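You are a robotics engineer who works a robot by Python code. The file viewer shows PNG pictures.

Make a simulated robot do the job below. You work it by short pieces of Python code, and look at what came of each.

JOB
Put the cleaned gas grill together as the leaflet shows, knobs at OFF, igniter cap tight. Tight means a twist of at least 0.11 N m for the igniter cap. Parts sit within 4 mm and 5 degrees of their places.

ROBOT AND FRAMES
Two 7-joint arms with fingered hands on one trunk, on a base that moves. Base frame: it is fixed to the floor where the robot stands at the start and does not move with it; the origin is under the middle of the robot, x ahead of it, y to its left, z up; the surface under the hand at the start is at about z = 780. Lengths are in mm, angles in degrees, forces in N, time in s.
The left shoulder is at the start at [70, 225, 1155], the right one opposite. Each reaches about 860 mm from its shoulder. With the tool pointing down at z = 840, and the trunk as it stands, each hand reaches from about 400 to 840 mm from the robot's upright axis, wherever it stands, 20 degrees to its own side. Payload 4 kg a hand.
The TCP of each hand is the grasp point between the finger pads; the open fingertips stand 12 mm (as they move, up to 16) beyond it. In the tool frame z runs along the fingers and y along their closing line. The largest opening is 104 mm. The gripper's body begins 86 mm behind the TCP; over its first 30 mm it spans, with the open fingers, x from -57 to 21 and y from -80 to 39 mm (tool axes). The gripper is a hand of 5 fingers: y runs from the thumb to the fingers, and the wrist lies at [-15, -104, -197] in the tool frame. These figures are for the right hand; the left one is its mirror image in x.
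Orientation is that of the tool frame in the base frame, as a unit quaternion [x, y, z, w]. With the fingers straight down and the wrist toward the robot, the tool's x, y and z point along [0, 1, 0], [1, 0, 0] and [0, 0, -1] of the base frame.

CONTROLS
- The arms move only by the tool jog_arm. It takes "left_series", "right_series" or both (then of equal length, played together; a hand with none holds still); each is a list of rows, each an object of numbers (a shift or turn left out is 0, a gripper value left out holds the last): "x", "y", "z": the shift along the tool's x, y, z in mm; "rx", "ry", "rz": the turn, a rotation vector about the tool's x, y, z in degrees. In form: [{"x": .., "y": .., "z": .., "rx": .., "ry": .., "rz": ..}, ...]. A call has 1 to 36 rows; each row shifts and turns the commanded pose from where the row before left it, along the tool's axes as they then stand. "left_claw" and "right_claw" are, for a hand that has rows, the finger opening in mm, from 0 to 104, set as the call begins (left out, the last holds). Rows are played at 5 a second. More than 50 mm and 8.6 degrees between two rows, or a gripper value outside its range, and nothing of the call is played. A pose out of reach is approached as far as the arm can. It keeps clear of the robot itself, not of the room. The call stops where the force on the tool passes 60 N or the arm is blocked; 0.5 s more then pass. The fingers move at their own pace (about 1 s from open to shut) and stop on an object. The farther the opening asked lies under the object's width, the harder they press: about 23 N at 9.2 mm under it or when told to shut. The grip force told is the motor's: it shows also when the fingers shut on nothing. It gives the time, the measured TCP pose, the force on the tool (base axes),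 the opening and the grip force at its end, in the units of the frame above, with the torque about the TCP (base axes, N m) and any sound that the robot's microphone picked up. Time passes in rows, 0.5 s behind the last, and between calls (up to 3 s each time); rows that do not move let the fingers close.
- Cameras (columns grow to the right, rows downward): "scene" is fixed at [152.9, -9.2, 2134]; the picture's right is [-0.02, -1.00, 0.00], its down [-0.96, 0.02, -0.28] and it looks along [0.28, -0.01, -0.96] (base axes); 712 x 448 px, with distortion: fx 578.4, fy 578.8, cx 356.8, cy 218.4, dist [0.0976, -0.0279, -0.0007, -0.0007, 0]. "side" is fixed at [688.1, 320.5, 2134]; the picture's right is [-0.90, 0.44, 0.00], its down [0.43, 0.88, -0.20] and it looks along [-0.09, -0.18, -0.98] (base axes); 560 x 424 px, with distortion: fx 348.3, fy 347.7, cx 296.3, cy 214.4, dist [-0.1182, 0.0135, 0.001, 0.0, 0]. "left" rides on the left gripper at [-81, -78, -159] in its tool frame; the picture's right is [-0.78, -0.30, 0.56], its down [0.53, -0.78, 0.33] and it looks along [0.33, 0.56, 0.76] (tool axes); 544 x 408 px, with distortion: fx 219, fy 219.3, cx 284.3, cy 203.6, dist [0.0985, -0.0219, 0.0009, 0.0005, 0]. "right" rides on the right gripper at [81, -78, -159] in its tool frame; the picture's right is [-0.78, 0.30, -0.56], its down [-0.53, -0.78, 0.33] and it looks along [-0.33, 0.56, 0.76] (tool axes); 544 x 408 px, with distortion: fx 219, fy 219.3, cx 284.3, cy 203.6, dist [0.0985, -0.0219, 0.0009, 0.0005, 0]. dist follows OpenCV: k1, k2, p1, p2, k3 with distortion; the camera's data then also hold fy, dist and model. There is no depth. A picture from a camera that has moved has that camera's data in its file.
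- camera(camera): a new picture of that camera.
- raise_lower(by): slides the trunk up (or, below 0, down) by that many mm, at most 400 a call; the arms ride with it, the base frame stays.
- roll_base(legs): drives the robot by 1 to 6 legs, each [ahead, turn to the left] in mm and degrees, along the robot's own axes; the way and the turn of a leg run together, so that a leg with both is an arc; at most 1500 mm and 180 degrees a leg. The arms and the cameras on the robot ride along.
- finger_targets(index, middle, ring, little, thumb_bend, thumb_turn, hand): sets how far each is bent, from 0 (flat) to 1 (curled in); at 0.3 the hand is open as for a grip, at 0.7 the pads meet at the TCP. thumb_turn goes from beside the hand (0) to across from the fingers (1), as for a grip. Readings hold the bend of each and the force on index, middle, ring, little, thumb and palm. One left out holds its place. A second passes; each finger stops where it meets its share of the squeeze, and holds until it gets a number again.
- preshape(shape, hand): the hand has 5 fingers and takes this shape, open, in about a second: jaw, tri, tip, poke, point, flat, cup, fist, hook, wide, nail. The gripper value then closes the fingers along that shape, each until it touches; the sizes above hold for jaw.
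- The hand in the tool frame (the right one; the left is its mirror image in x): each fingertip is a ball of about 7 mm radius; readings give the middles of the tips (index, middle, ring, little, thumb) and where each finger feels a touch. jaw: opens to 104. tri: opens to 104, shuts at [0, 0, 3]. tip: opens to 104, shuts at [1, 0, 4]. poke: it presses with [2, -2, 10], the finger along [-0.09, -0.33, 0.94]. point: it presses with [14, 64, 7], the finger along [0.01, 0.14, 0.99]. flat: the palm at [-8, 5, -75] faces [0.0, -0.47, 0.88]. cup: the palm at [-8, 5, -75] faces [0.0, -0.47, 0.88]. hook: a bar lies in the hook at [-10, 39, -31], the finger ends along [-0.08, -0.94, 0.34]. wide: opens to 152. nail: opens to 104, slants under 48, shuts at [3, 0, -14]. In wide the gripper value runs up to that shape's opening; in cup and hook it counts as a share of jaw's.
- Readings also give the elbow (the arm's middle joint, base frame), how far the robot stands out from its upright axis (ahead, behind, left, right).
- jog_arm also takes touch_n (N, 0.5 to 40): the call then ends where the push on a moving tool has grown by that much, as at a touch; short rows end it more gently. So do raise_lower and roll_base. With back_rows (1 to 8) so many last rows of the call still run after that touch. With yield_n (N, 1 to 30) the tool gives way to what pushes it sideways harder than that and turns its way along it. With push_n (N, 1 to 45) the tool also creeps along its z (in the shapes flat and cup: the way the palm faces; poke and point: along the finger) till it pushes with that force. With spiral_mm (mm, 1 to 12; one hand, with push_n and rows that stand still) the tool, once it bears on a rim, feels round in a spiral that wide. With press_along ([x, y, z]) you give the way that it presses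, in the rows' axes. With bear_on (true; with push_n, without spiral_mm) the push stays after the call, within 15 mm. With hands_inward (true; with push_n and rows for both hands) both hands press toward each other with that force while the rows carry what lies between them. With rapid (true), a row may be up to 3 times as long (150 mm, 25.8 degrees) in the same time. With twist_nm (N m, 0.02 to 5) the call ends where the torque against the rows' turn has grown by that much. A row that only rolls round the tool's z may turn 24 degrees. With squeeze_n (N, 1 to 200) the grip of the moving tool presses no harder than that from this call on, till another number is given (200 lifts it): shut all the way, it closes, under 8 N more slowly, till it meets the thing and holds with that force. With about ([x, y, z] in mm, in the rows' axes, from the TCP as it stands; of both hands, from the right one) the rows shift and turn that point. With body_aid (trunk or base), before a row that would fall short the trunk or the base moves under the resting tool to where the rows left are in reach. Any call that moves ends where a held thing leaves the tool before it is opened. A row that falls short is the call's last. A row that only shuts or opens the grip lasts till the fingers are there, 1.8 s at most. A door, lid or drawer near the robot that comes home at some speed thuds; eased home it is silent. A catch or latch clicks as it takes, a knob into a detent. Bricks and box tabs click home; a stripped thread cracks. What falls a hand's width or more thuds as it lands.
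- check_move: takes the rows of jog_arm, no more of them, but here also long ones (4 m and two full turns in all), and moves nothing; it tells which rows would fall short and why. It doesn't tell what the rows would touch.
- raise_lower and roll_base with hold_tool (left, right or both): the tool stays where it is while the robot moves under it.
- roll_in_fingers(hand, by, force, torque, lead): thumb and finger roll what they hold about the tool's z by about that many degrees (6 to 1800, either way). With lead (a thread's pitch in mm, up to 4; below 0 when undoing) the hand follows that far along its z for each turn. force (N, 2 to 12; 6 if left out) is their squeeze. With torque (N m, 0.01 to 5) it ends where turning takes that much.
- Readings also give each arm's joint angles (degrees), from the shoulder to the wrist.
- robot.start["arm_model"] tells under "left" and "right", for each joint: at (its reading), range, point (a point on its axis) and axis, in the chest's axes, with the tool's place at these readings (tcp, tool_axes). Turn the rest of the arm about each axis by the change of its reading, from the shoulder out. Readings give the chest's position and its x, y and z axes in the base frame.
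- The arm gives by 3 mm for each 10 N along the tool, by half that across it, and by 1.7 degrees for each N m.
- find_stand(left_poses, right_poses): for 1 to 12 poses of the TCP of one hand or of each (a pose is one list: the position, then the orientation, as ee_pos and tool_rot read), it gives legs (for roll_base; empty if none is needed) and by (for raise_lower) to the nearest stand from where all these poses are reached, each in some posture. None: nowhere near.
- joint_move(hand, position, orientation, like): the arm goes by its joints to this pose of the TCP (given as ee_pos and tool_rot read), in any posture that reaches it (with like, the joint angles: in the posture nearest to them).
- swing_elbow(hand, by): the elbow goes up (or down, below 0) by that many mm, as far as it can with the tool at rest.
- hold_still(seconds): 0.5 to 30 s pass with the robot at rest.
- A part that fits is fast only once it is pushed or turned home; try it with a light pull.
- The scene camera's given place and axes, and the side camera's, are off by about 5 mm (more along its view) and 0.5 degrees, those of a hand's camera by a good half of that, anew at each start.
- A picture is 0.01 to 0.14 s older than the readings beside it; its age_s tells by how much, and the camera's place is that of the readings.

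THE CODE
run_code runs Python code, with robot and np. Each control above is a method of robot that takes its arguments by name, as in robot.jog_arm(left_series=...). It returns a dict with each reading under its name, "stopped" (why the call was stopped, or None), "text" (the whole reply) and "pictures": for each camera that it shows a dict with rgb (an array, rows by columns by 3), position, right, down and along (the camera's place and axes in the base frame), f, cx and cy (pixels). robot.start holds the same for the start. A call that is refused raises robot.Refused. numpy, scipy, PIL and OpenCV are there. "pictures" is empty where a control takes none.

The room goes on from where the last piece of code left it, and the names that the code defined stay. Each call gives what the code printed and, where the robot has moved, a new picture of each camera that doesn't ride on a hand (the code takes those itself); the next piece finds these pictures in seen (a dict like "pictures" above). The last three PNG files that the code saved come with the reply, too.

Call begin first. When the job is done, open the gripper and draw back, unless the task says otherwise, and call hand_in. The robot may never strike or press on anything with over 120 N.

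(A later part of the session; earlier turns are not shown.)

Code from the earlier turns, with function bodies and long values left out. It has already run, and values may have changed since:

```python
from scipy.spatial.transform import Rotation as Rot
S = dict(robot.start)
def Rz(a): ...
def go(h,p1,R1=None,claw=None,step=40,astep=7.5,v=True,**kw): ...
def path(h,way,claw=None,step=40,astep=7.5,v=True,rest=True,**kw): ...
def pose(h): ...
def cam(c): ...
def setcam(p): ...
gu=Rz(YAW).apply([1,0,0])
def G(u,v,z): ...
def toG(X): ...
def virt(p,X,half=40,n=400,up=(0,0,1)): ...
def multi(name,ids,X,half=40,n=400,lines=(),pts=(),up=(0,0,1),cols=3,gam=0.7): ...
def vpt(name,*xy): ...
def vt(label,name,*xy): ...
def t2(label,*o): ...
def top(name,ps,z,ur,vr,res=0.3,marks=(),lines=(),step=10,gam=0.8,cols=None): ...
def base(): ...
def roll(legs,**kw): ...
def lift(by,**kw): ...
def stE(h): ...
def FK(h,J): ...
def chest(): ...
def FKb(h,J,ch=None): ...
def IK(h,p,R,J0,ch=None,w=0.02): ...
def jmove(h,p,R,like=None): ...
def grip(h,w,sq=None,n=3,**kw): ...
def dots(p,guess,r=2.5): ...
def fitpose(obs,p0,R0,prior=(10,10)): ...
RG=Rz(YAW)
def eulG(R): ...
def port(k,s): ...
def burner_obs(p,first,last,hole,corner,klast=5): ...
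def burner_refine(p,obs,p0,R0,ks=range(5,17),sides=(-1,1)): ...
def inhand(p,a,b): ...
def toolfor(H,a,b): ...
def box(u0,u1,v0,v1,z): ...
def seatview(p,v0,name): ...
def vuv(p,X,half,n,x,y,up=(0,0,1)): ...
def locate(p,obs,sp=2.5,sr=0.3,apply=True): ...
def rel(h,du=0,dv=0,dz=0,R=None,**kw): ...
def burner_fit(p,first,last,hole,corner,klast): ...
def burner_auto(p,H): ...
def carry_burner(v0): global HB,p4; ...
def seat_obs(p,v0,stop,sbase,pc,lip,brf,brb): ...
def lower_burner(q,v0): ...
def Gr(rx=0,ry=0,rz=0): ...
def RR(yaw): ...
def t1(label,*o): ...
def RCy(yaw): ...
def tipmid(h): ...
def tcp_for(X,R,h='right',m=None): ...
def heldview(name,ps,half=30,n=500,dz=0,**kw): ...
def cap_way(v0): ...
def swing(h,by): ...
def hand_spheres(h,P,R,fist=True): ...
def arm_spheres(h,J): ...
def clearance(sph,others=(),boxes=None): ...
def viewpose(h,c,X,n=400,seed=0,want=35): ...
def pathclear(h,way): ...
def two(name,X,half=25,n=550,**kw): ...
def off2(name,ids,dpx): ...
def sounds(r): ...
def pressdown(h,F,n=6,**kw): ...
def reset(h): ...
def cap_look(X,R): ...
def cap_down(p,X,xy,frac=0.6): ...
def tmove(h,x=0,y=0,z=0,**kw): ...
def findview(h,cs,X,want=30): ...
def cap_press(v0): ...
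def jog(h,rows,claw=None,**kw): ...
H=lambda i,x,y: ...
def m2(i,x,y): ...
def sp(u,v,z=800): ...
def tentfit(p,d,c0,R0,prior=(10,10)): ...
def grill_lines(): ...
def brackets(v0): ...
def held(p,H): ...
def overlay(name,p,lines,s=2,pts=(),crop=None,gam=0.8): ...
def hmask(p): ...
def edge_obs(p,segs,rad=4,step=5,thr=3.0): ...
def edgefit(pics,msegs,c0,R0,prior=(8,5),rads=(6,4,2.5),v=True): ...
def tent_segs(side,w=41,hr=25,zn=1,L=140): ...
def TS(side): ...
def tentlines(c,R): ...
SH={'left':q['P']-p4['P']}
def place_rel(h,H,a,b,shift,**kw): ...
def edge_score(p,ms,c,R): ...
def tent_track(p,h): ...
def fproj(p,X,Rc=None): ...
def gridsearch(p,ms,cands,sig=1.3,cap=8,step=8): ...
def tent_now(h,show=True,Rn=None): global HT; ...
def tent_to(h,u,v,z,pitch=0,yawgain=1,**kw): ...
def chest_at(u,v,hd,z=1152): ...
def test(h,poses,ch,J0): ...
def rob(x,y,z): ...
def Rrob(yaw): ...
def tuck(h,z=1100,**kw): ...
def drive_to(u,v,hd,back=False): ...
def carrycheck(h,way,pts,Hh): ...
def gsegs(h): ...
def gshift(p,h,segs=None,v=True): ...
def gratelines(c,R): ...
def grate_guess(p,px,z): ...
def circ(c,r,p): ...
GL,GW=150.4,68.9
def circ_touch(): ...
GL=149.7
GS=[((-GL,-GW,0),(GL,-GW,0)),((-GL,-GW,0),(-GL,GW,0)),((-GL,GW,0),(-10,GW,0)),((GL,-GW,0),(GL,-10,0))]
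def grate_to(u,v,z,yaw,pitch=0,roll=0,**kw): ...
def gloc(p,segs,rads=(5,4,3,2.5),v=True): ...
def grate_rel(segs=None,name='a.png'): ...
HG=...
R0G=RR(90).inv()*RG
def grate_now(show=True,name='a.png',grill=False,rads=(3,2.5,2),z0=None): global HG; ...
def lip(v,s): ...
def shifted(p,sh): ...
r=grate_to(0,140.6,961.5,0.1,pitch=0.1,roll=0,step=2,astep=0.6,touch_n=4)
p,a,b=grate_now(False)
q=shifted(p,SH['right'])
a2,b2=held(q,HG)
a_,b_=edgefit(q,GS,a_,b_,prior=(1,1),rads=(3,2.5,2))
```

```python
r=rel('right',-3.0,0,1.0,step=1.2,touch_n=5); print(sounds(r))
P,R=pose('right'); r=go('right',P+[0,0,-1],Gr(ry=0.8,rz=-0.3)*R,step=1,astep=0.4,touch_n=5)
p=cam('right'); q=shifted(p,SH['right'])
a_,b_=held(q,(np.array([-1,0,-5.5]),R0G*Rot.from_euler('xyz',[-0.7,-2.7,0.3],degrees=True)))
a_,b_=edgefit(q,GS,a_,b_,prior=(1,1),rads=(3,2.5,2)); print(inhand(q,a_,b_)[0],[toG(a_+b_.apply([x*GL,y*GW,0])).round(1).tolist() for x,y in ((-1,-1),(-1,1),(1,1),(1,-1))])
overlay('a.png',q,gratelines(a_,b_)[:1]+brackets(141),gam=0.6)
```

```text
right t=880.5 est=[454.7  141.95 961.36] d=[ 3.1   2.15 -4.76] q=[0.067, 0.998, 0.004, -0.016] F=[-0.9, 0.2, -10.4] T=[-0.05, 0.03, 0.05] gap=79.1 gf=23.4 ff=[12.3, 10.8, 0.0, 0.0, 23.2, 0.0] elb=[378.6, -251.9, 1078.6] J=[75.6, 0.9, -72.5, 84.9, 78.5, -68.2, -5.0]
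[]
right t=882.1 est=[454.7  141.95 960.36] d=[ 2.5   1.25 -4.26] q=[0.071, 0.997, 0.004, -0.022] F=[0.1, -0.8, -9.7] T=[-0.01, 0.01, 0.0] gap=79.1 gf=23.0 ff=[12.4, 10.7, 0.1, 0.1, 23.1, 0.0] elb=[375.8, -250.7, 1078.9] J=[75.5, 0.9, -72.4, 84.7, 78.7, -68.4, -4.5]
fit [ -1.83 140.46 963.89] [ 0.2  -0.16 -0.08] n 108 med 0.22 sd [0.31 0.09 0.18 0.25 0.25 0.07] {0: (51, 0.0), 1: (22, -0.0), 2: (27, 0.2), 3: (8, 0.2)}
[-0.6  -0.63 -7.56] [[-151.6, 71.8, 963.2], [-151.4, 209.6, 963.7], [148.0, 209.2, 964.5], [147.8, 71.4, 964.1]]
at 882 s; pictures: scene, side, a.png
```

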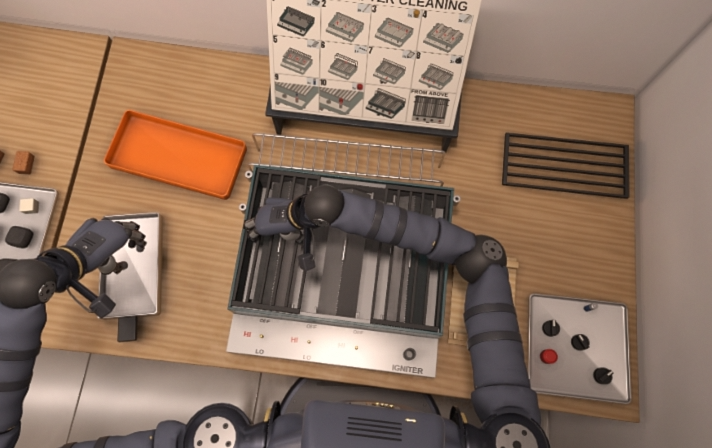

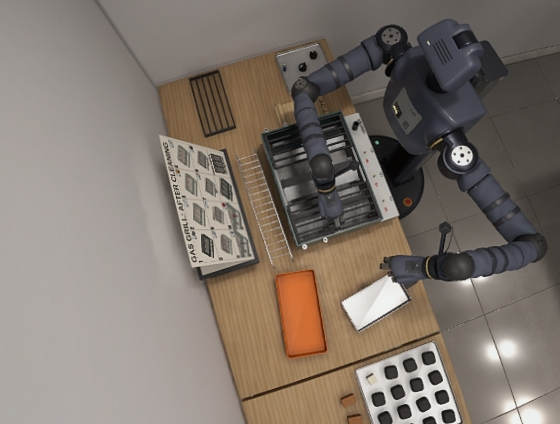

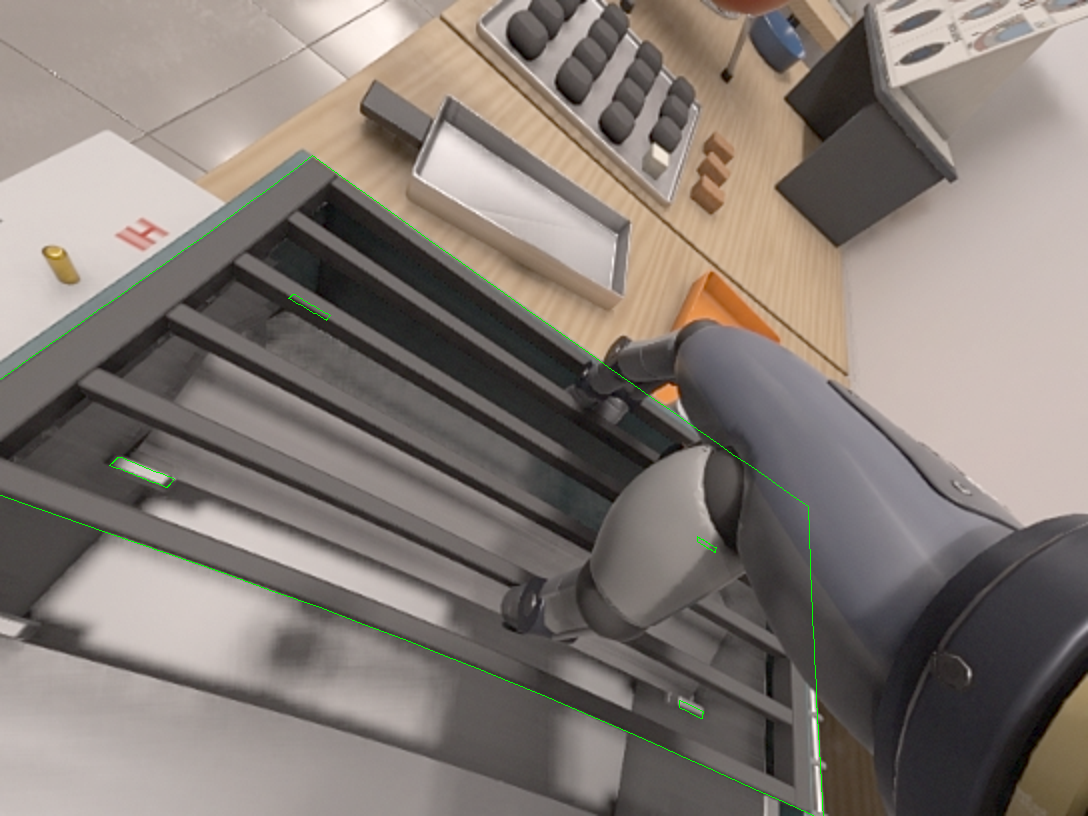

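```python
P,R=pose('right'); r=go('right',P+gu*0.6+[0,0,-2],Gr(ry=-0.7)*R,step=1,astep=0.4,touch_n=5)
r=rel('right',0,0,-10,step=1.5,touch_n=9); print(sounds(r))
p=cam('right'); q=shifted(p,SH['right'])
overlay('a.png',q,brackets(141),gam=0.6)
```

```text
right t=883.7 est=[455.29 141.86 958.36] d=[ 3.41  2.44 -5.16] q=[0.072, 0.997, 0.003, -0.014] F=[0.4, 0.8, -10.2] T=[-0.01, -0.01, -0.03] gap=79.1 gf=22.7 ff=[12.3, 10.7, 0.0, 0.0, 22.9, 0.0] elb=[376.5, -255.1, 1076.7] J=[75.3, 1.0, -72.8, 85.1, 77.7, -68.0, -4.4]
STOPPED stopped in row 7 (right hand): the force on the tool changed by as much as was asked; the commanded pose now lies on the row's line, as far along as the tool got
right t=886.4 est=[455.29 141.86 948.9 ] d=[4.31 2.34 0.1 ] q=[0.071, 0.997, 0.004, -0.013] F=[-0.3, 1.0, -7.4] T=[0.2, -0.03, 0.0] gap=78.2 gf=22.7 ff=[11.8, 11.3, 0.0, 0.0, 22.9, 0.0] elb=[374.4, -254.4, 1071.7] J=[74.8, 1.1, -73.0, 85.1, 77.3, -67.6, -4.7]
["stopped in row 7 (right hand): the force on the tool changed by as much as was asked; the commanded pose now lies on the row's line, as far along as the tool got"]
at 886 s; pictures: scene, side, a.png
```

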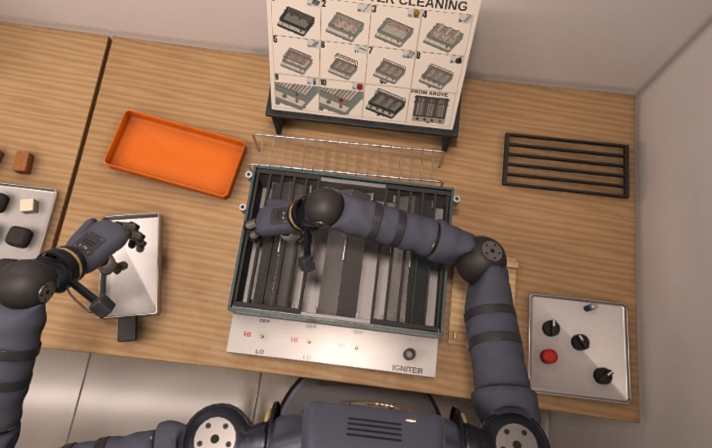

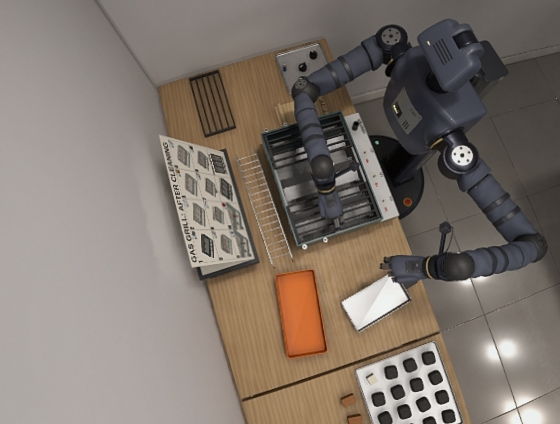

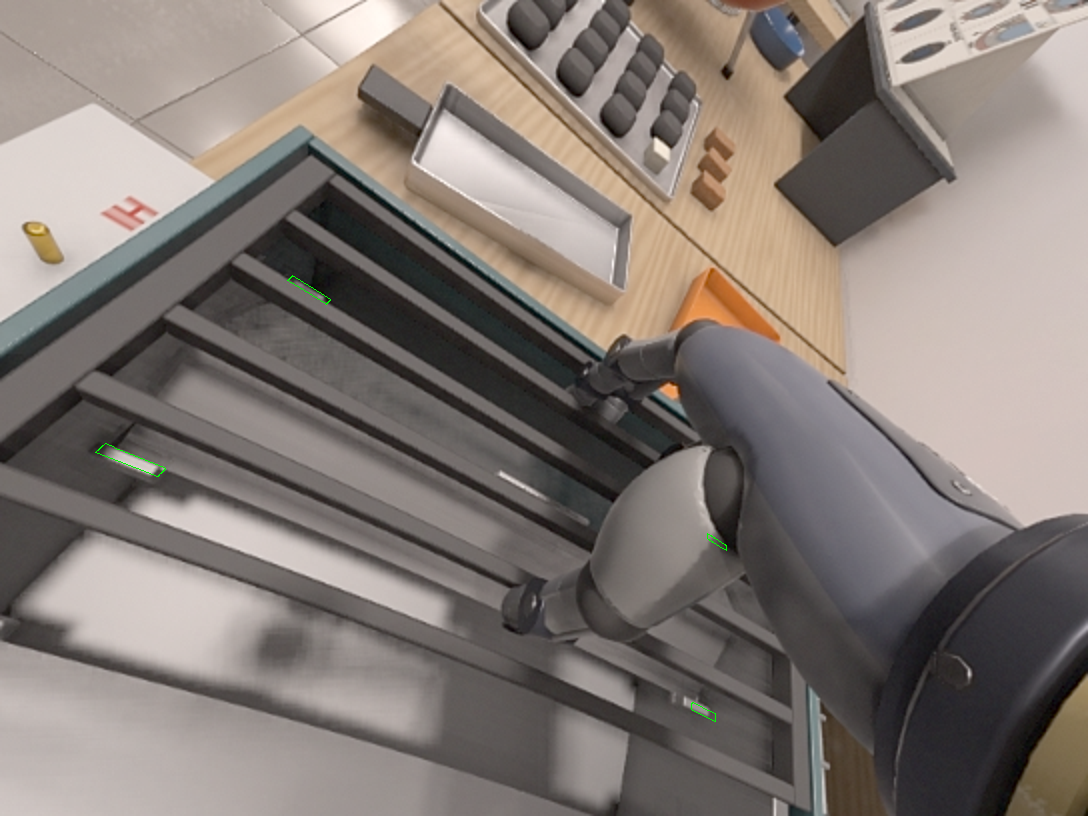

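```python
r=rel('right',0,0,-2,step=1)
r=grip('right',88.5); print(sounds(r)); reset('right')
r=rel('right',0,0,25,step=3); print(sounds(r))
r=rel('right',0,-60,45,step=20); 
p=cam('right'); SH['right']=np.zeros(3)
top('b.png',[p],955.5,(-165,165),(-100,235),res=0.33,gam=0.5,lines=[[(-152.3,213.2),(152.3,213.2),(152.3,-100),(-152.3,-100),(-152.3,213.2)]])
overlay('a.png',p,[],gam=0.55)
```

```text
right t=887.4 est=[455.29 141.86 946.9 ] d=[2.81 1.34 0.8 ] q=[0.072, 0.997, 0.004, -0.014] F=[2.0, 1.7, -3.3] T=[0.16, -0.04, -0.04] gap=78.1 gf=23.5 ff=[11.9, 12.3, 0.0, 0.0, 22.3, 0.0] elb=[374.4, -254.4, 1071.7] J=[74.7, 1.2, -73.0, 85.2, 77.2, -67.5, -4.6]
right t=891.1 est=[458.22 142.62 949.09] d=[0.68 0.18 0.41] q=[0.072, 0.997, 0.004, -0.013] F=[0.0, 0.0, 0.3] T=[0.03, 0.03, 0.01] gap=86.0 gf=0.1 ff=[0.0, 0.0, 0.0, 0.1, 0.0, 0.1] elb=[374.4, -254.4, 1071.7] J=[74.7, 1.1, -72.9, 85.0, 77.3, -67.6, -4.8]
   tips [[8.0, 51.0, 4.8], [-8.4, 51.9, 4.6], [-25.4, -6.5, -54.8], [-36.2, -7.9, -61.3], [0.7, -51.6, 3.0]]
[]
right t=893.8 est=[458.12 143.27 971.76] d=[-0.72  0.43 -2.56] q=[0.072, 0.997, 0.004, -0.013] F=[0.4, 0.2, 0.2] T=[0.01, 0.01, 0.0] gap=85.7 gf=0.0 ff=[0.0, 0.0, 0.0, 0.0, 0.1, 0.1] elb=[378.8, -254.2, 1083.4] J=[76.5, 0.7, -71.5, 85.2, 78.4, -69.4, -3.9]
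   err [ 0.78 -0.47  2.74]
[]
right t=895.7 est=[ 449.28   82.9  1016.65] d=[-0.78 -1.3  -0.15] q=[0.072, 0.997, 0.004, -0.013] F=[0.1, 0.3, -1.2] T=[-0.02, 0.01, 0.0] gap=85.7 gf=0.0 ff=[0.1, 0.0, 0.0, 0.0, 0.1, 0.1] elb=[375.7, -302.7, 1093.5] J=[78.8, 9.8, -66.3, 95.3, 83.4, -75.0, -2.4]
at 896 s; pictures: scene, side, b.png, a.png
```

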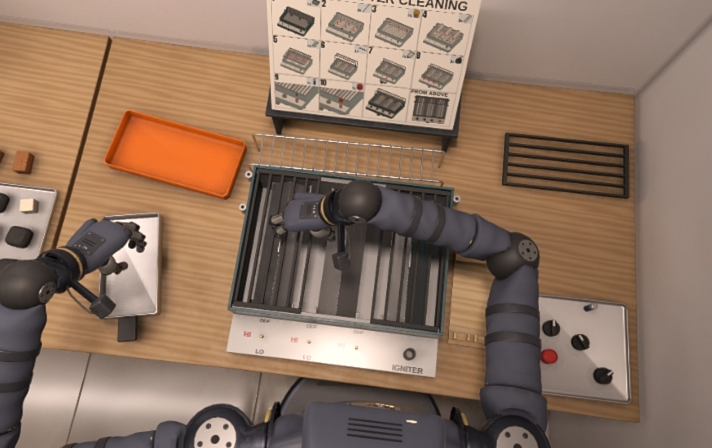

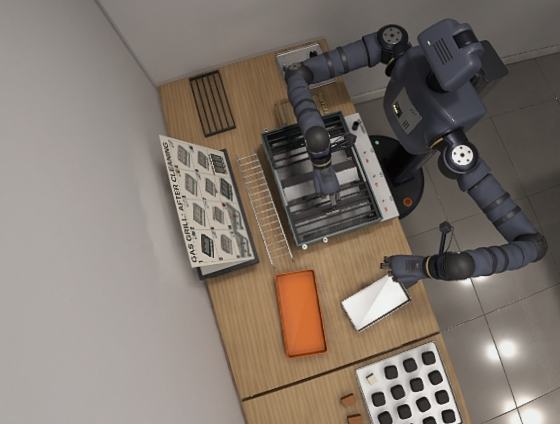

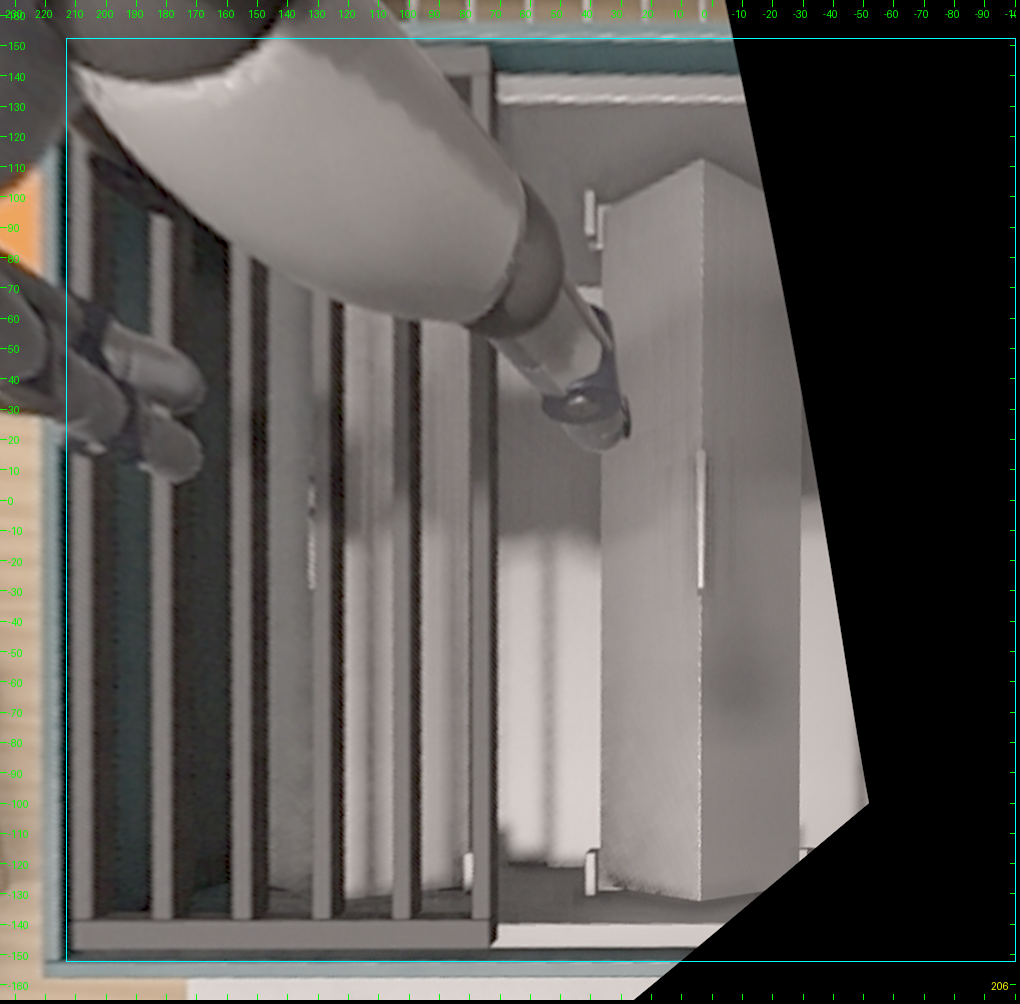

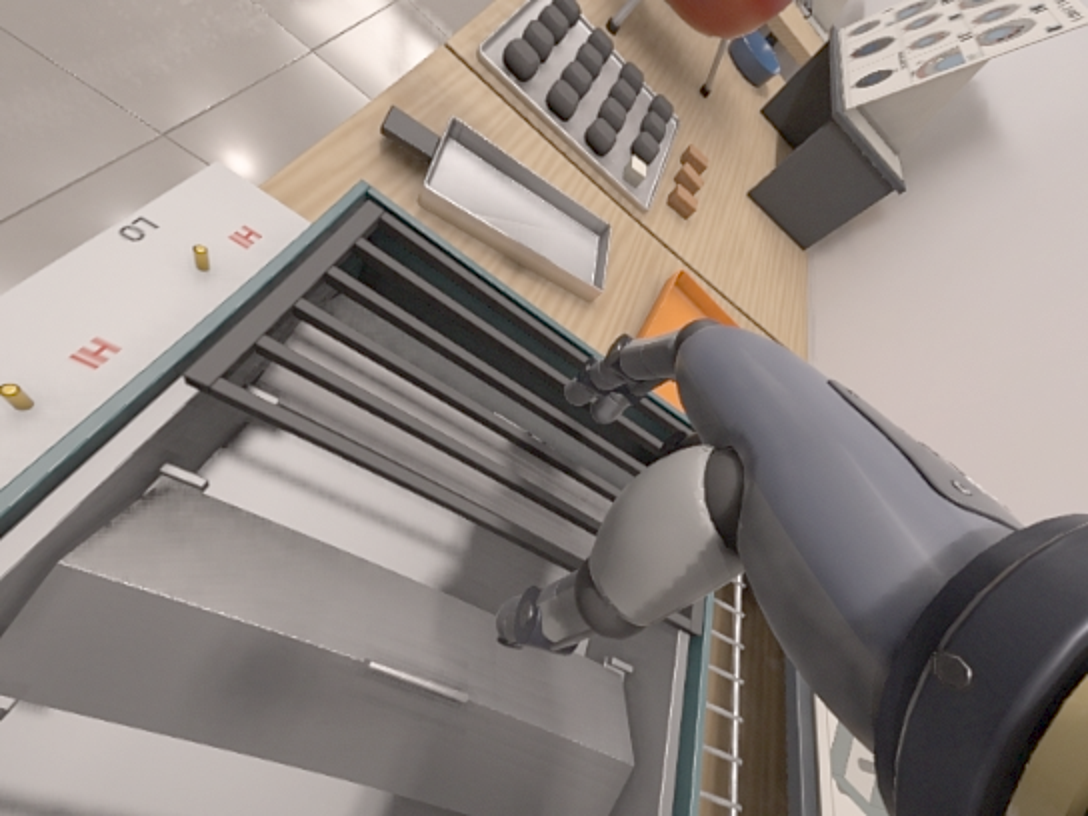

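```python
path('right',[(G(0,-140,1020),RR(90))],step=30,astep=6,v=False); swing('right',-60)
path('right',[(G(40,-300,1010),RR(50))],step=30,astep=6); stE('right'); w1=cam('right')
path('right',[(G(100,-370,930),RR(20))],step=30,astep=6); stE('right'); w2=cam('right')
print(w1['id'],w2['id'])
overlay('a.png',w1,[],gam=0.7); overlay('b.png',w2,[],gam=0.7)
top('c.png',[138,139,w1['id']],800,(-160,160),(-470,-220),res=0.6,gam=0.7)
```

```text
right t=899.8 est=[ 418.29 -134.17 1018.82] d=[-0.09  1.77 -0.22] q=[0.071, 0.997, 0.001, 0.0] F=[0.0, 0.0, -0.3] T=[-0.03, -0.05, 0.02] gap=85.7 gf=0.1 ff=[0.0, 0.0, 0.0, 0.1, 0.1, 0.1] elb=[288.7, -450.2, 1029.6] J=[60.2, 37.5, -39.7, 117.2, 91.4, -91.3, -14.8]
   elbow G [ -86.27 -469.39 1029.6 ] out [491.0, 270.0, 614.0, 494.0]
right t=902.1 est=[ 437.85 -300.61 1009.37] d=[ 0.65 -0.69 -0.57] q=[0.407, 0.913, 0.0, -0.001] F=[0.4, 0.8, -0.4] T=[-0.02, -0.04, 0.02] gap=85.7 gf=0.1 ff=[0.1, 0.0, 0.0, 0.0, 0.0, 0.0] elb=[155.8, -553.2, 1066.0] J=[45.1, 66.0, -25.1, 122.1, 86.5, -80.7, 0.8]
   elbow G [-203.69 -589.74 1066.  ] out [520.0, 270.0, 613.0, 603.0]
right t=904.3 est=[ 487.78 -377.48  930.57] d=[ 0.82 -0.02  0.53] q=[0.628, 0.778, -0.002, -0.001] F=[-0.2, 0.7, 0.2] T=[-0.02, -0.03, 0.02] gap=85.7 gf=0.1 ff=[0.1, 0.0, 0.0, 0.0, 0.1, 0.0] elb=[127.7, -562.0, 1052.9] J=[33.6, 69.0, -27.4, 116.2, 64.6, -70.0, 21.2]
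   elbow G [-230.3  -602.33 1052.9 ] out [585.0, 270.0, 613.0, 608.0]
207 208
at 904 s; pictures: scene, side, a.png, b.png, c.png
```

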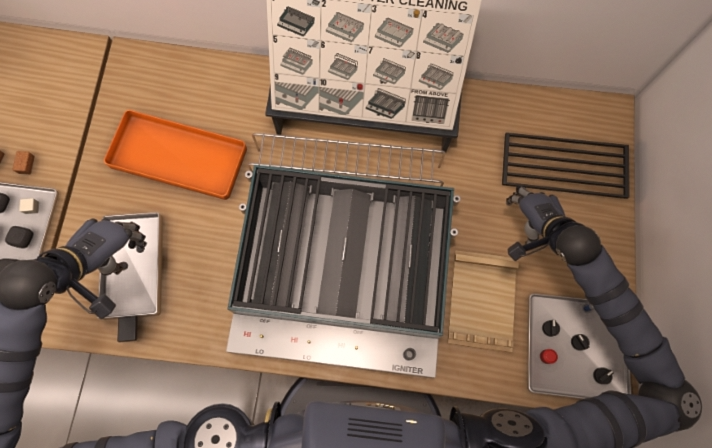

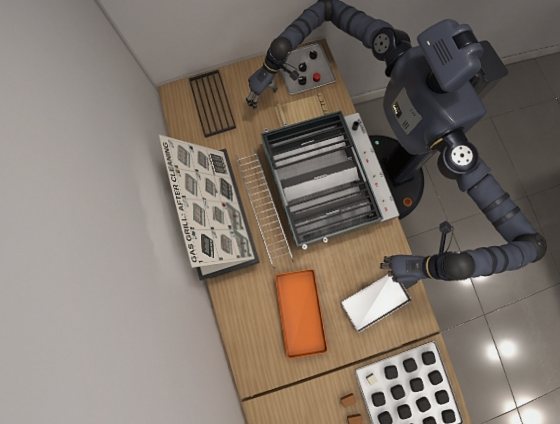

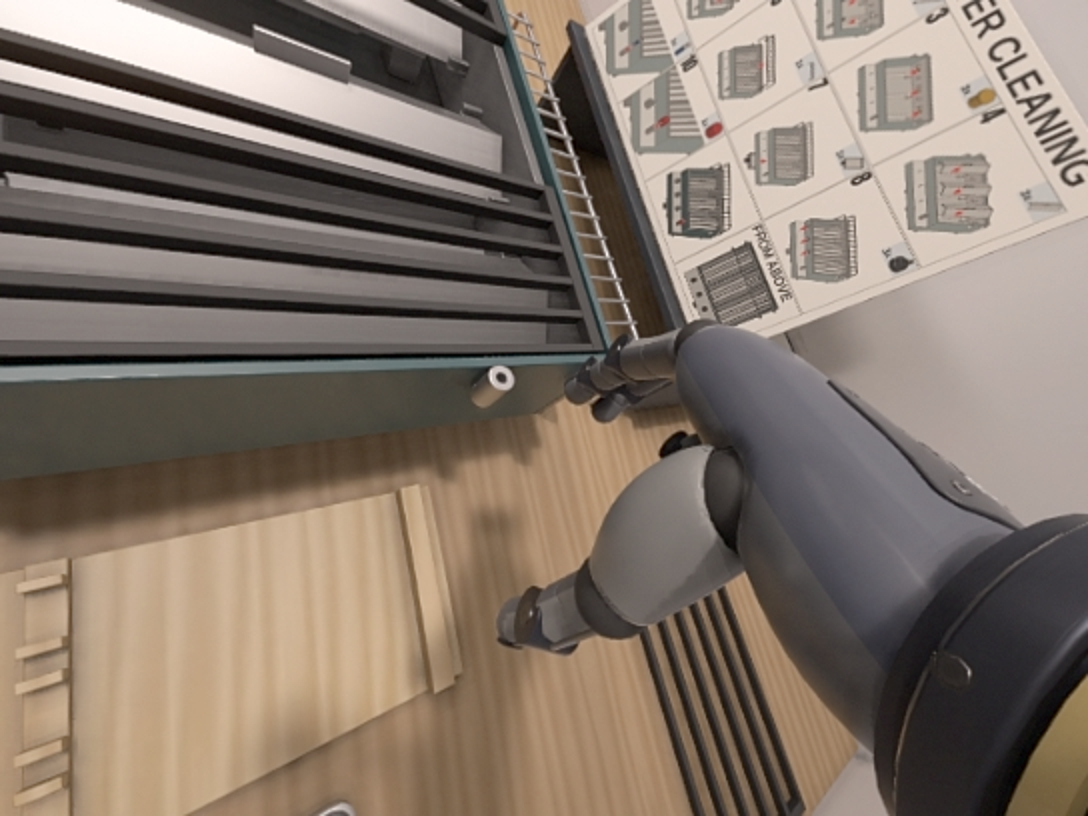

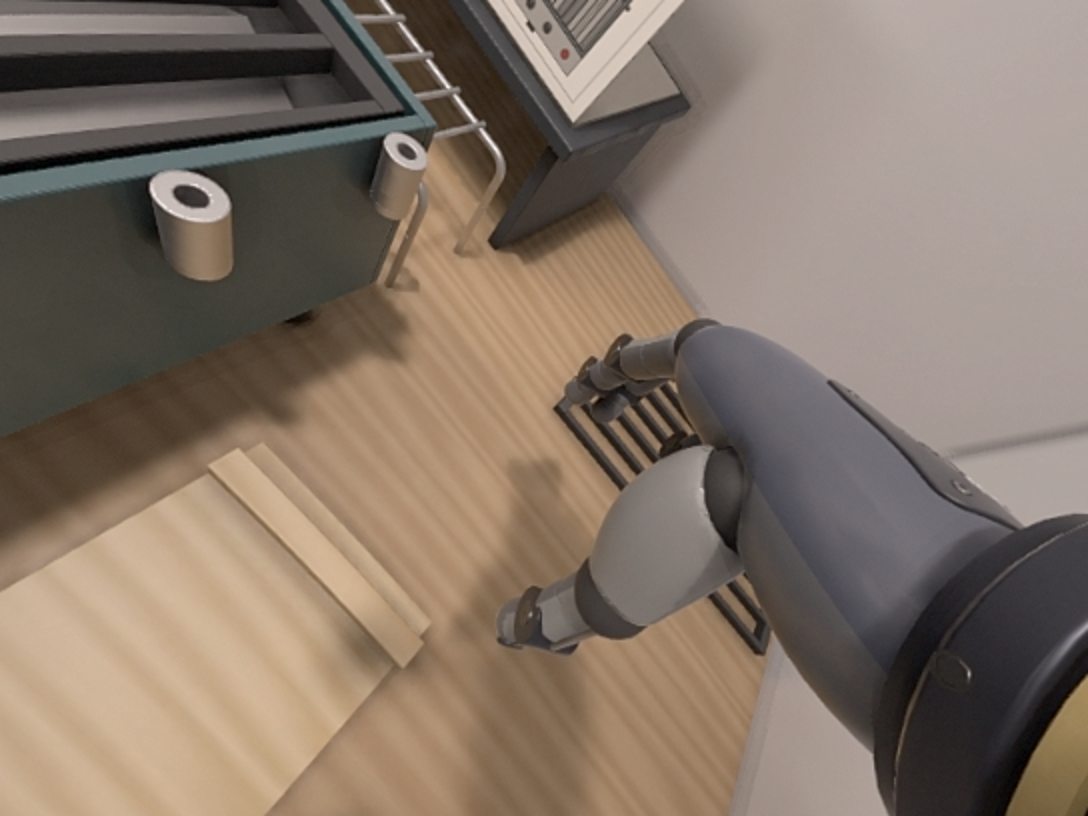

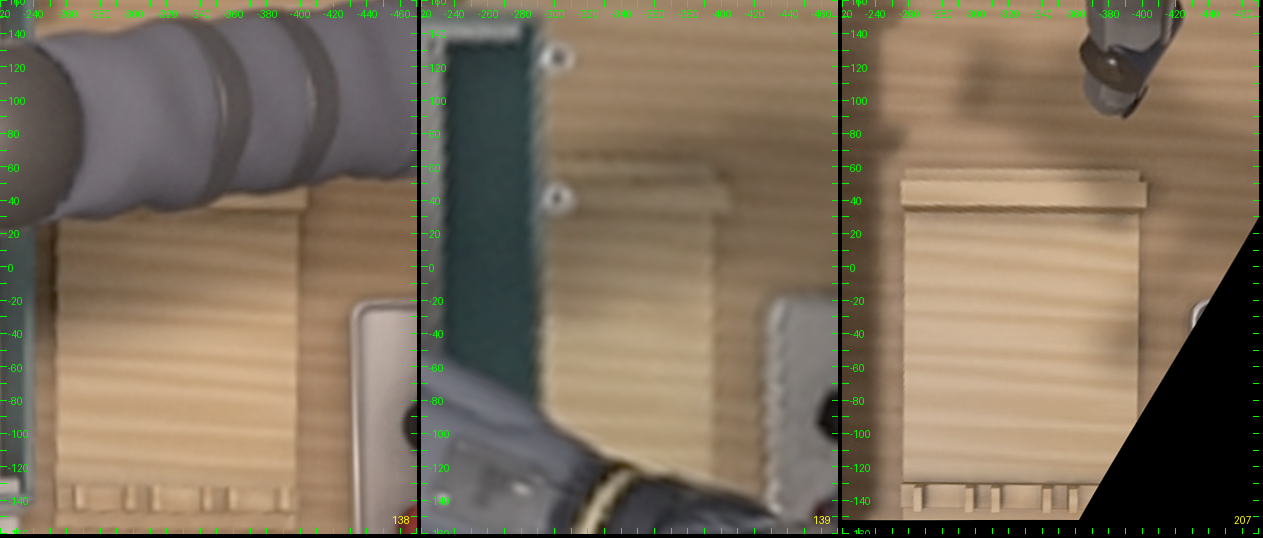

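```python
for n_,(A_,B_) in dict(a=((399,488),(208,465)),b=((418,485),(240,448)),c=((434,694),(402,668)),d=((455,686),(424,640))).items(): t1(n_,H(207,*A_),H(208,*B_))
path('right',[(G(230,-440,900),RR(8)),(G(305,-505,830),RR(0))],step=30,astep=6); stE('right')
J0=S['right_joint angles']
test('right',[(G(290,-470,825),RR(10)),(G(250,-420,825),RR(45)),(G(200,-360,825),RR(80)),(G(175,-330,805),RR(90)),(G(175,-335,900),RR(90)),(G(170,-320,995),RR(90)),(G(0,-100,995),RR(90))],None,J0)
p=cam('right')
cands=[(G(311+du,-510+dv,792),RG*Rz(-90+y)) for du in np.arange(-6,7,1.5) for dv in np.arange(-6,7,1.5) for y in np.arange(-2,2.1,0.5)]
s=gridsearch(p,GS,cands); c,R=cands[int(np.argmax(s))]
a,b=edgefit(p,GS,c,R,prior=(3,0.5),rads=(3,2.5,2))
overlay('a.png',p,gratelines(a,b),gam=0.55)
```

```text
a G [  36.09 -256.31  800.34] [1.1, 1.1]
b G [  50.46 -257.15  801.48] [1.0, 1.0]
c G [  31.89 -399.33  813.58] [0.2, 0.2]
d G [  48.3  -401.71  807.18] [1.0, 1.0]
right t=907.4 est=[ 671.89 -538.9   830.76] d=[0.41 0.4  0.54] q=[0.754, 0.657, 0.001, 0.001] F=[0.1, 0.0, -0.2] T=[0.01, -0.01, -0.01] gap=85.7 gf=0.1 ff=[0.0, 0.1, 0.0, 0.0, 0.0, 0.0] elb=[264.4, -472.6, 1018.1] J=[55.0, 41.7, -34.0, 48.8, 52.2, -56.9, -2.2]
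   elbow G [-107.24 -494.93 1018.1 ] out [773.0, 270.0, 614.0, 548.0]
    [ 290. -470.  825.] err 0.0 [ 51.  43. -34.  56.  57. -58.  -8.] elb [-121. -503. 1008.]
    [ 250. -420.  825.] err 0.0 [ 49.  42. -29.  57.  75. -70. -46.] elb [-123. -501. 1000.]
    [ 200. -360.  825.] err 0.0 [ 50.  38. -30.  59.  83. -87. -73.] elb [-112. -483.  995.]
    [ 175. -330.  805.] err 0.0 [ 47.  37. -32.  62.  84. -89. -78.] elb [-117. -477.  982.]
    [ 175. -335.  900.] err 0.0 [ 54.  40. -31.  68.  87. -97. -69.] elb [-105. -490. 1015.]
    [ 170. -320.  995.] err 0.0 [  64.   40.  -30.   71.   90. -104.  -60.] elb [ -85. -486. 1052.]
    [   0. -100.  995.] err 0.0 [ 61.  33. -46. 116.  86. -88. -13.] elb [ -75. -450. 1025.]
fit [ 310.28 -510.31  793.84] [  0.21   0.07 -89.98] n 123 med 0.05 sd [0.09 0.24 0.21 0.23 0.25 0.05] {0: (59, -0.0), 1: (27, -0.0), 2: (26, 0.1), 3: (11, 0.0)}
at 907 s; pictures: scene, side, a.png
```

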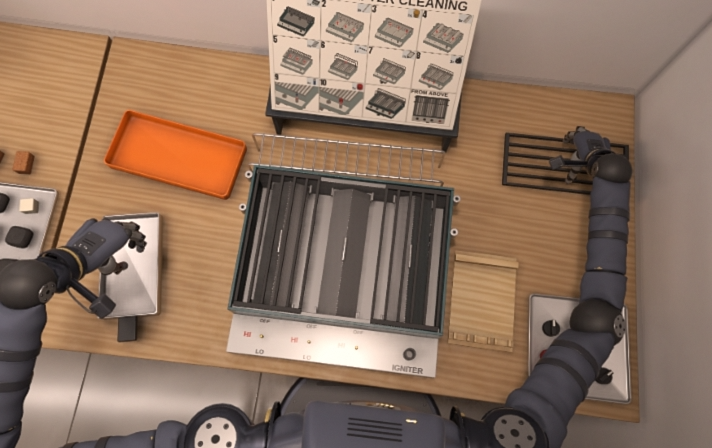

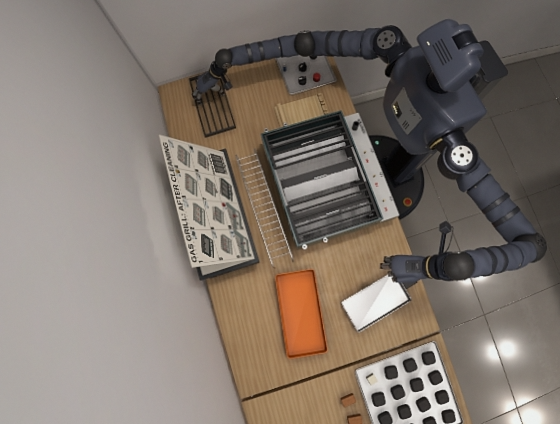

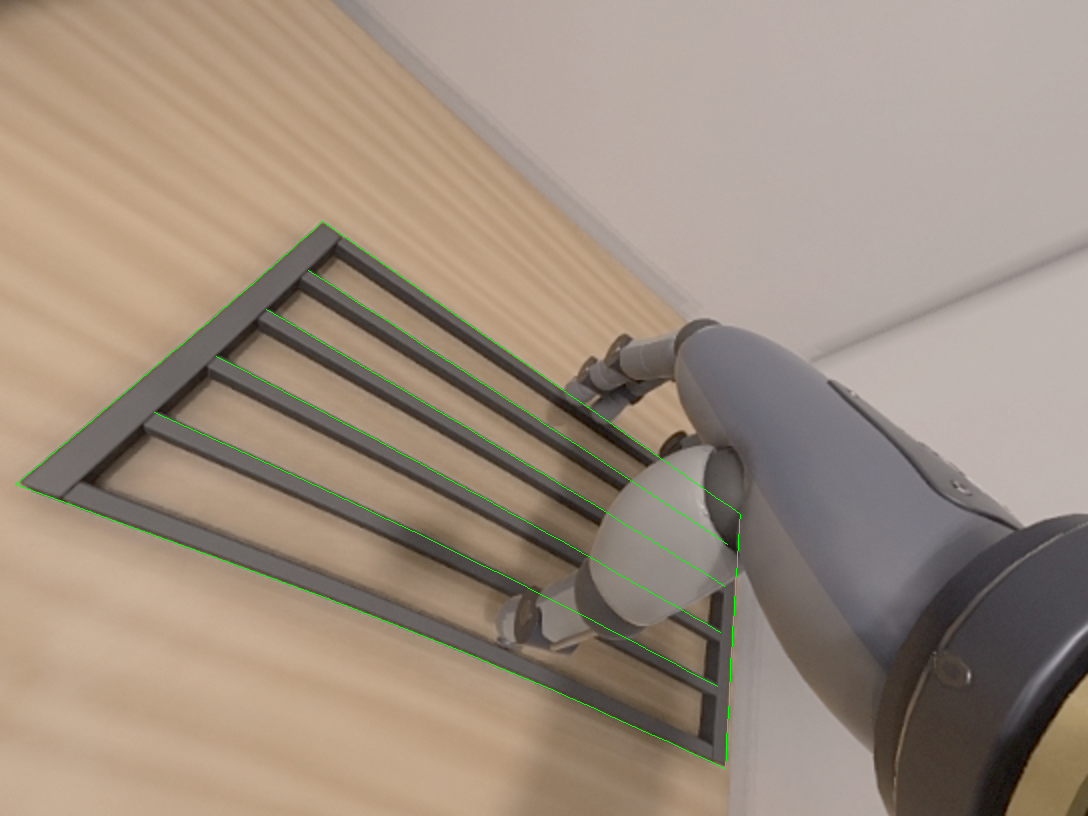

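```python
g=toG(a); e=eulG(b); grip('right',91)
go('right',G(g[0],g[1],g[2]+18),RR(e[2]+90),step=15); p=cam('right')
a,b=edgefit(p,GS,a,b,prior=(3,0.5),rads=(3,2.5,2)); d=p['R'].inv().apply(a-p['P']); print(d)
P,R=pose('right'); S['right_touch']=None
r=go('right',P+R.apply([d[0],d[1]+0.3,d[2]+0.5]),R,step=3,touch_n=4); print(sounds(r))
r=rel('right',0,0,-5,step=1,touch_n=5); print(sounds(r))
p=cam('right'); HG=inhand(p,a,b); p,a,b=grate_now(); circ_touch()
```

```text
right t=908.8 est=[ 671.89 -538.9   830.76] d=[0.31 0.4  0.64] q=[0.754, 0.657, 0.001, 0.001] F=[-0.2, 0.6, -0.6] T=[0.05, -0.01, -0.01] gap=88.8 gf=0.1 ff=[0.0, 0.0, 0.1, 0.1, 0.0, 0.1] elb=[264.4, -472.6, 1018.1] J=[55.0, 41.7, -34.0, 48.9, 52.2, -56.9, -2.1]
   tips [[7.7, 51.6, 3.4], [-8.9, 53.0, 4.3], [-25.4, -6.5, -54.8], [-36.2, -7.9, -61.3], [0.0, -53.3, 3.0]]
right t=910.2 est=[ 675.57 -545.46  810.64] d=[-0.37 -0.04 -1.84] q=[0.754, 0.657, 0.001, 0.001] F=[0.3, 1.0, 1.0] T=[-0.04, -0.02, 0.03] gap=88.8 gf=0.1 ff=[0.1, 0.0, 0.0, 0.0, 0.0, 0.0] elb=[269.0, -465.4, 1017.3] J=[55.2, 39.8, -33.7, 43.3, 52.9, -53.8, -5.8]
fit [ 311.42 -509.91  794.45] [  0.18  -0.   -89.95] n 118 med 0.04 sd [0.08 0.23 0.17 0.2  0.21 0.04] {0: (56, -0.0), 1: (24, -0.0), 2: (27, 0.0), 3: (11, 0.0)}
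[ 0.45  1.37 16.19]
right t=912.4 est=[ 677.48 -545.38  793.99] d=[ 0.42 -0.32  0.11] q=[0.754, 0.657, 0.0, 0.0] F=[0.6, -0.1, 0.2] T=[0.0, 0.01, -0.03] gap=88.8 gf=0.0 ff=[0.1, 0.0, 0.0, 0.1, 0.0, 0.0] elb=[274.9, -455.5, 1012.5] J=[55.4, 38.1, -33.6, 39.6, 53.2, -51.4, -7.9]
[]
right t=914.2 est=[ 677.48 -545.38  788.99] d=[ 2.02 -0.62  2.51] q=[0.754, 0.657, 0.002, 0.002] F=[-1.6, 0.1, 3.9] T=[-0.03, -0.08, -0.04] gap=88.0 gf=0.0 ff=[0.1, 3.0, 0.1, 0.0, 0.1, 0.0] elb=[277.8, -455.4, 1013.8] J=[55.2, 37.9, -33.5, 39.3, 53.1, -50.7, -8.1]
[]
fit [ 310.28 -510.55  791.29] [ -0.13  -0.03 -89.93] n 113 med 0.03 sd [0.07 0.24 0.15 0.2  0.22 0.04] {0: (53, -0.0), 1: (22, -0.0), 2: (27, 0.0), 3: (11, 0.0)}
   in hand [-0.53 -1.65 -2.3 ] [-0.16 -0.01  0.04] corners [[241.2, -360.9, 791.4], [379.0, -360.8, 791.1], [379.4, -660.2, 791.2], [241.6, -660.3, 791.5]]
   touch [None, [-10.9, 54.0, 11.1], None, None, None] tips [[7.7, 51.6, 3.4], [-8.9, 53.0, 4.3], [0.0, -53.3, 3.0]] F [-1.6, 0.1, 3.9]
at 914 s; pictures: scene, side, a.png
```

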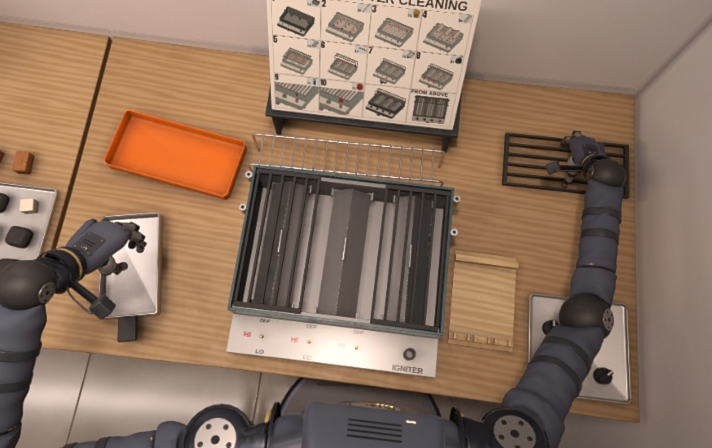

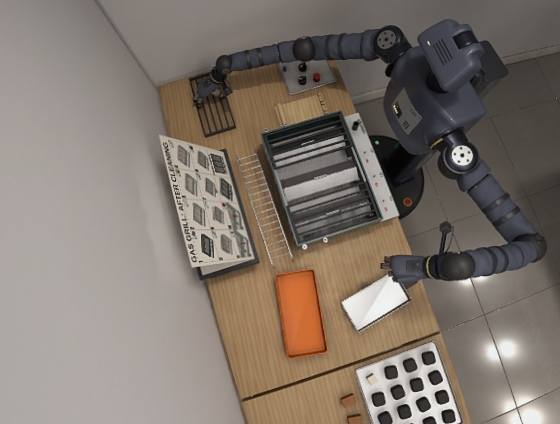

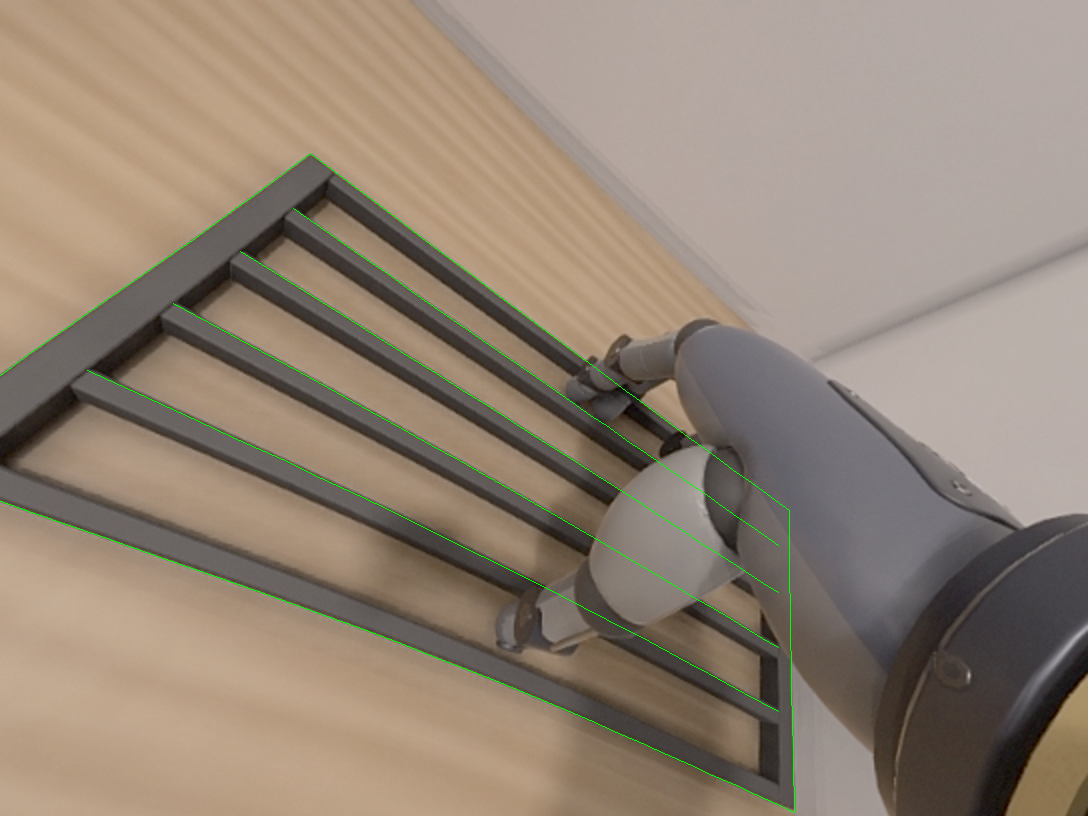

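```python
tmove('right',y=-1.0)
r=grip('right',0,200,n=5); circ_touch()
r=rel('right',0,0,18,step=2.5); print(sounds(r)); reset('right')
p,a,b=grate_now(); circ_touch()
if not r['stopped']:
    r=path('right',[(G(300,-470,808),RR(3)),(G(265,-430,811),RR(28))],step=7,astep=1.5); print(sounds(r))
    p,a,b=grate_now(); circ_touch()
```

```text
right t=917.6 est=[ 676.47 -544.87  789.71] d=[-0.07  1.07  1.99] q=[0.753, 0.658, 0.001, 0.003] F=[-0.8, -0.4, 3.4] T=[-0.03, -0.13, 0.04] gap=78.8 gf=22.9 ff=[11.5, 13.6, 0.0, 0.0, 23.4, 0.0] elb=[276.1, -458.6, 1011.6] J=[54.9, 38.1, -33.5, 39.9, 53.0, -51.1, -7.7]
   tips [[8.0, 48.6, 3.6], [-9.4, 48.8, 3.0], [-25.2, -7.4, -64.3], [-34.9, -6.5, -69.1], [-0.1, -46.5, 3.8]]
   touch [[7.9, 43.6, 4.2], [-9.2, 43.5, 4.6], None, None, [-0.1, -41.8, 1.7]] tips [[8.0, 48.6, 3.6], [-9.4, 48.8, 3.0], [-0.1, -46.5, 3.8]] F [-0.8, -0.4, 3.4]
right t=920.8 est=[ 676.47 -544.87  807.71] d=[ 1.03  0.27 -0.91] q=[0.753, 0.658, -0.001, -0.001] F=[0.5, 0.1, -11.0] T=[0.0, 0.01, 0.01] gap=79.7 gf=23.3 ff=[12.0, 11.0, 0.1, 0.0, 22.8, 0.0] elb=[271.5, -465.9, 1017.3] J=[55.2, 39.4, -33.5, 43.4, 52.2, -54.0, -5.4]
[]
fit [ 311.84 -510.13  811.25] [ -0.27   0.85 -89.87] n 115 med 0.04 sd [0.07 0.25 0.16 0.21 0.23 0.04] {0: (55, 0.0), 1: (22, 0.0), 2: (27, 0.0), 3: (11, -0.0)}
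   in hand [-0.86  0.06 -1.15] [ 0.01  0.87 -0.09] corners [[242.6, -360.6, 813.8], [380.4, -360.3, 813.2], [381.1, -659.7, 808.7], [243.3, -660.0, 809.4]]
   touch [[7.6, 44.2, 4.5], [-8.5, 43.3, 4.1], None, None, [0.5, -42.6, 2.2]] tips [[8.0, 48.6, 3.6], [-8.6, 48.3, 3.4], [-0.1, -46.5, 3.8]] F [0.5, 0.1, -11.0]
right t=926.2 est=[ 642.04 -459.65  811.  ] d=[ 0.86 -0.45 -3.4 ] q=[0.574, 0.819, 0.002, 0.0] F=[0.1, -0.4, -10.7] T=[-0.01, 0.0, 0.0] gap=79.9 gf=22.4 ff=[12.0, 10.9, 0.0, 0.0, 22.9, 0.1] elb=[235.6, -478.5, 996.1] J=[47.0, 43.2, -32.4, 60.1, 67.6, -60.0, -26.2]
[]
fit [ 265.2  -430.47  811.83] [ -0.03   1.05 -62.03] n 115 med 0.04 sd [0.08 0.24 0.16 0.1  0.29 0.04] {0: (55, -0.0), 1: (22, -0.0), 2: (27, 0.0), 3: (11, 0.0)}
   in hand [-0.51 -0.04 -0.83] [ 0.11  1.05 -0.03] corners [[134.2, -330.6, 814.6], [255.9, -266.0, 814.5], [396.2, -530.4, 809.0], [274.5, -595.0, 809.1]]
   touch [[9.0, 43.0, 3.8], [-8.0, 43.0, 3.9], None, None, [0.5, -42.5, 2.4]] tips [[8.6, 48.3, 4.4], [-8.6, 48.3, 3.4], [-0.1, -46.5, 3.8]] F [0.1, -0.4, -10.7]
at 926 s; pictures: scene, side, a.png
```

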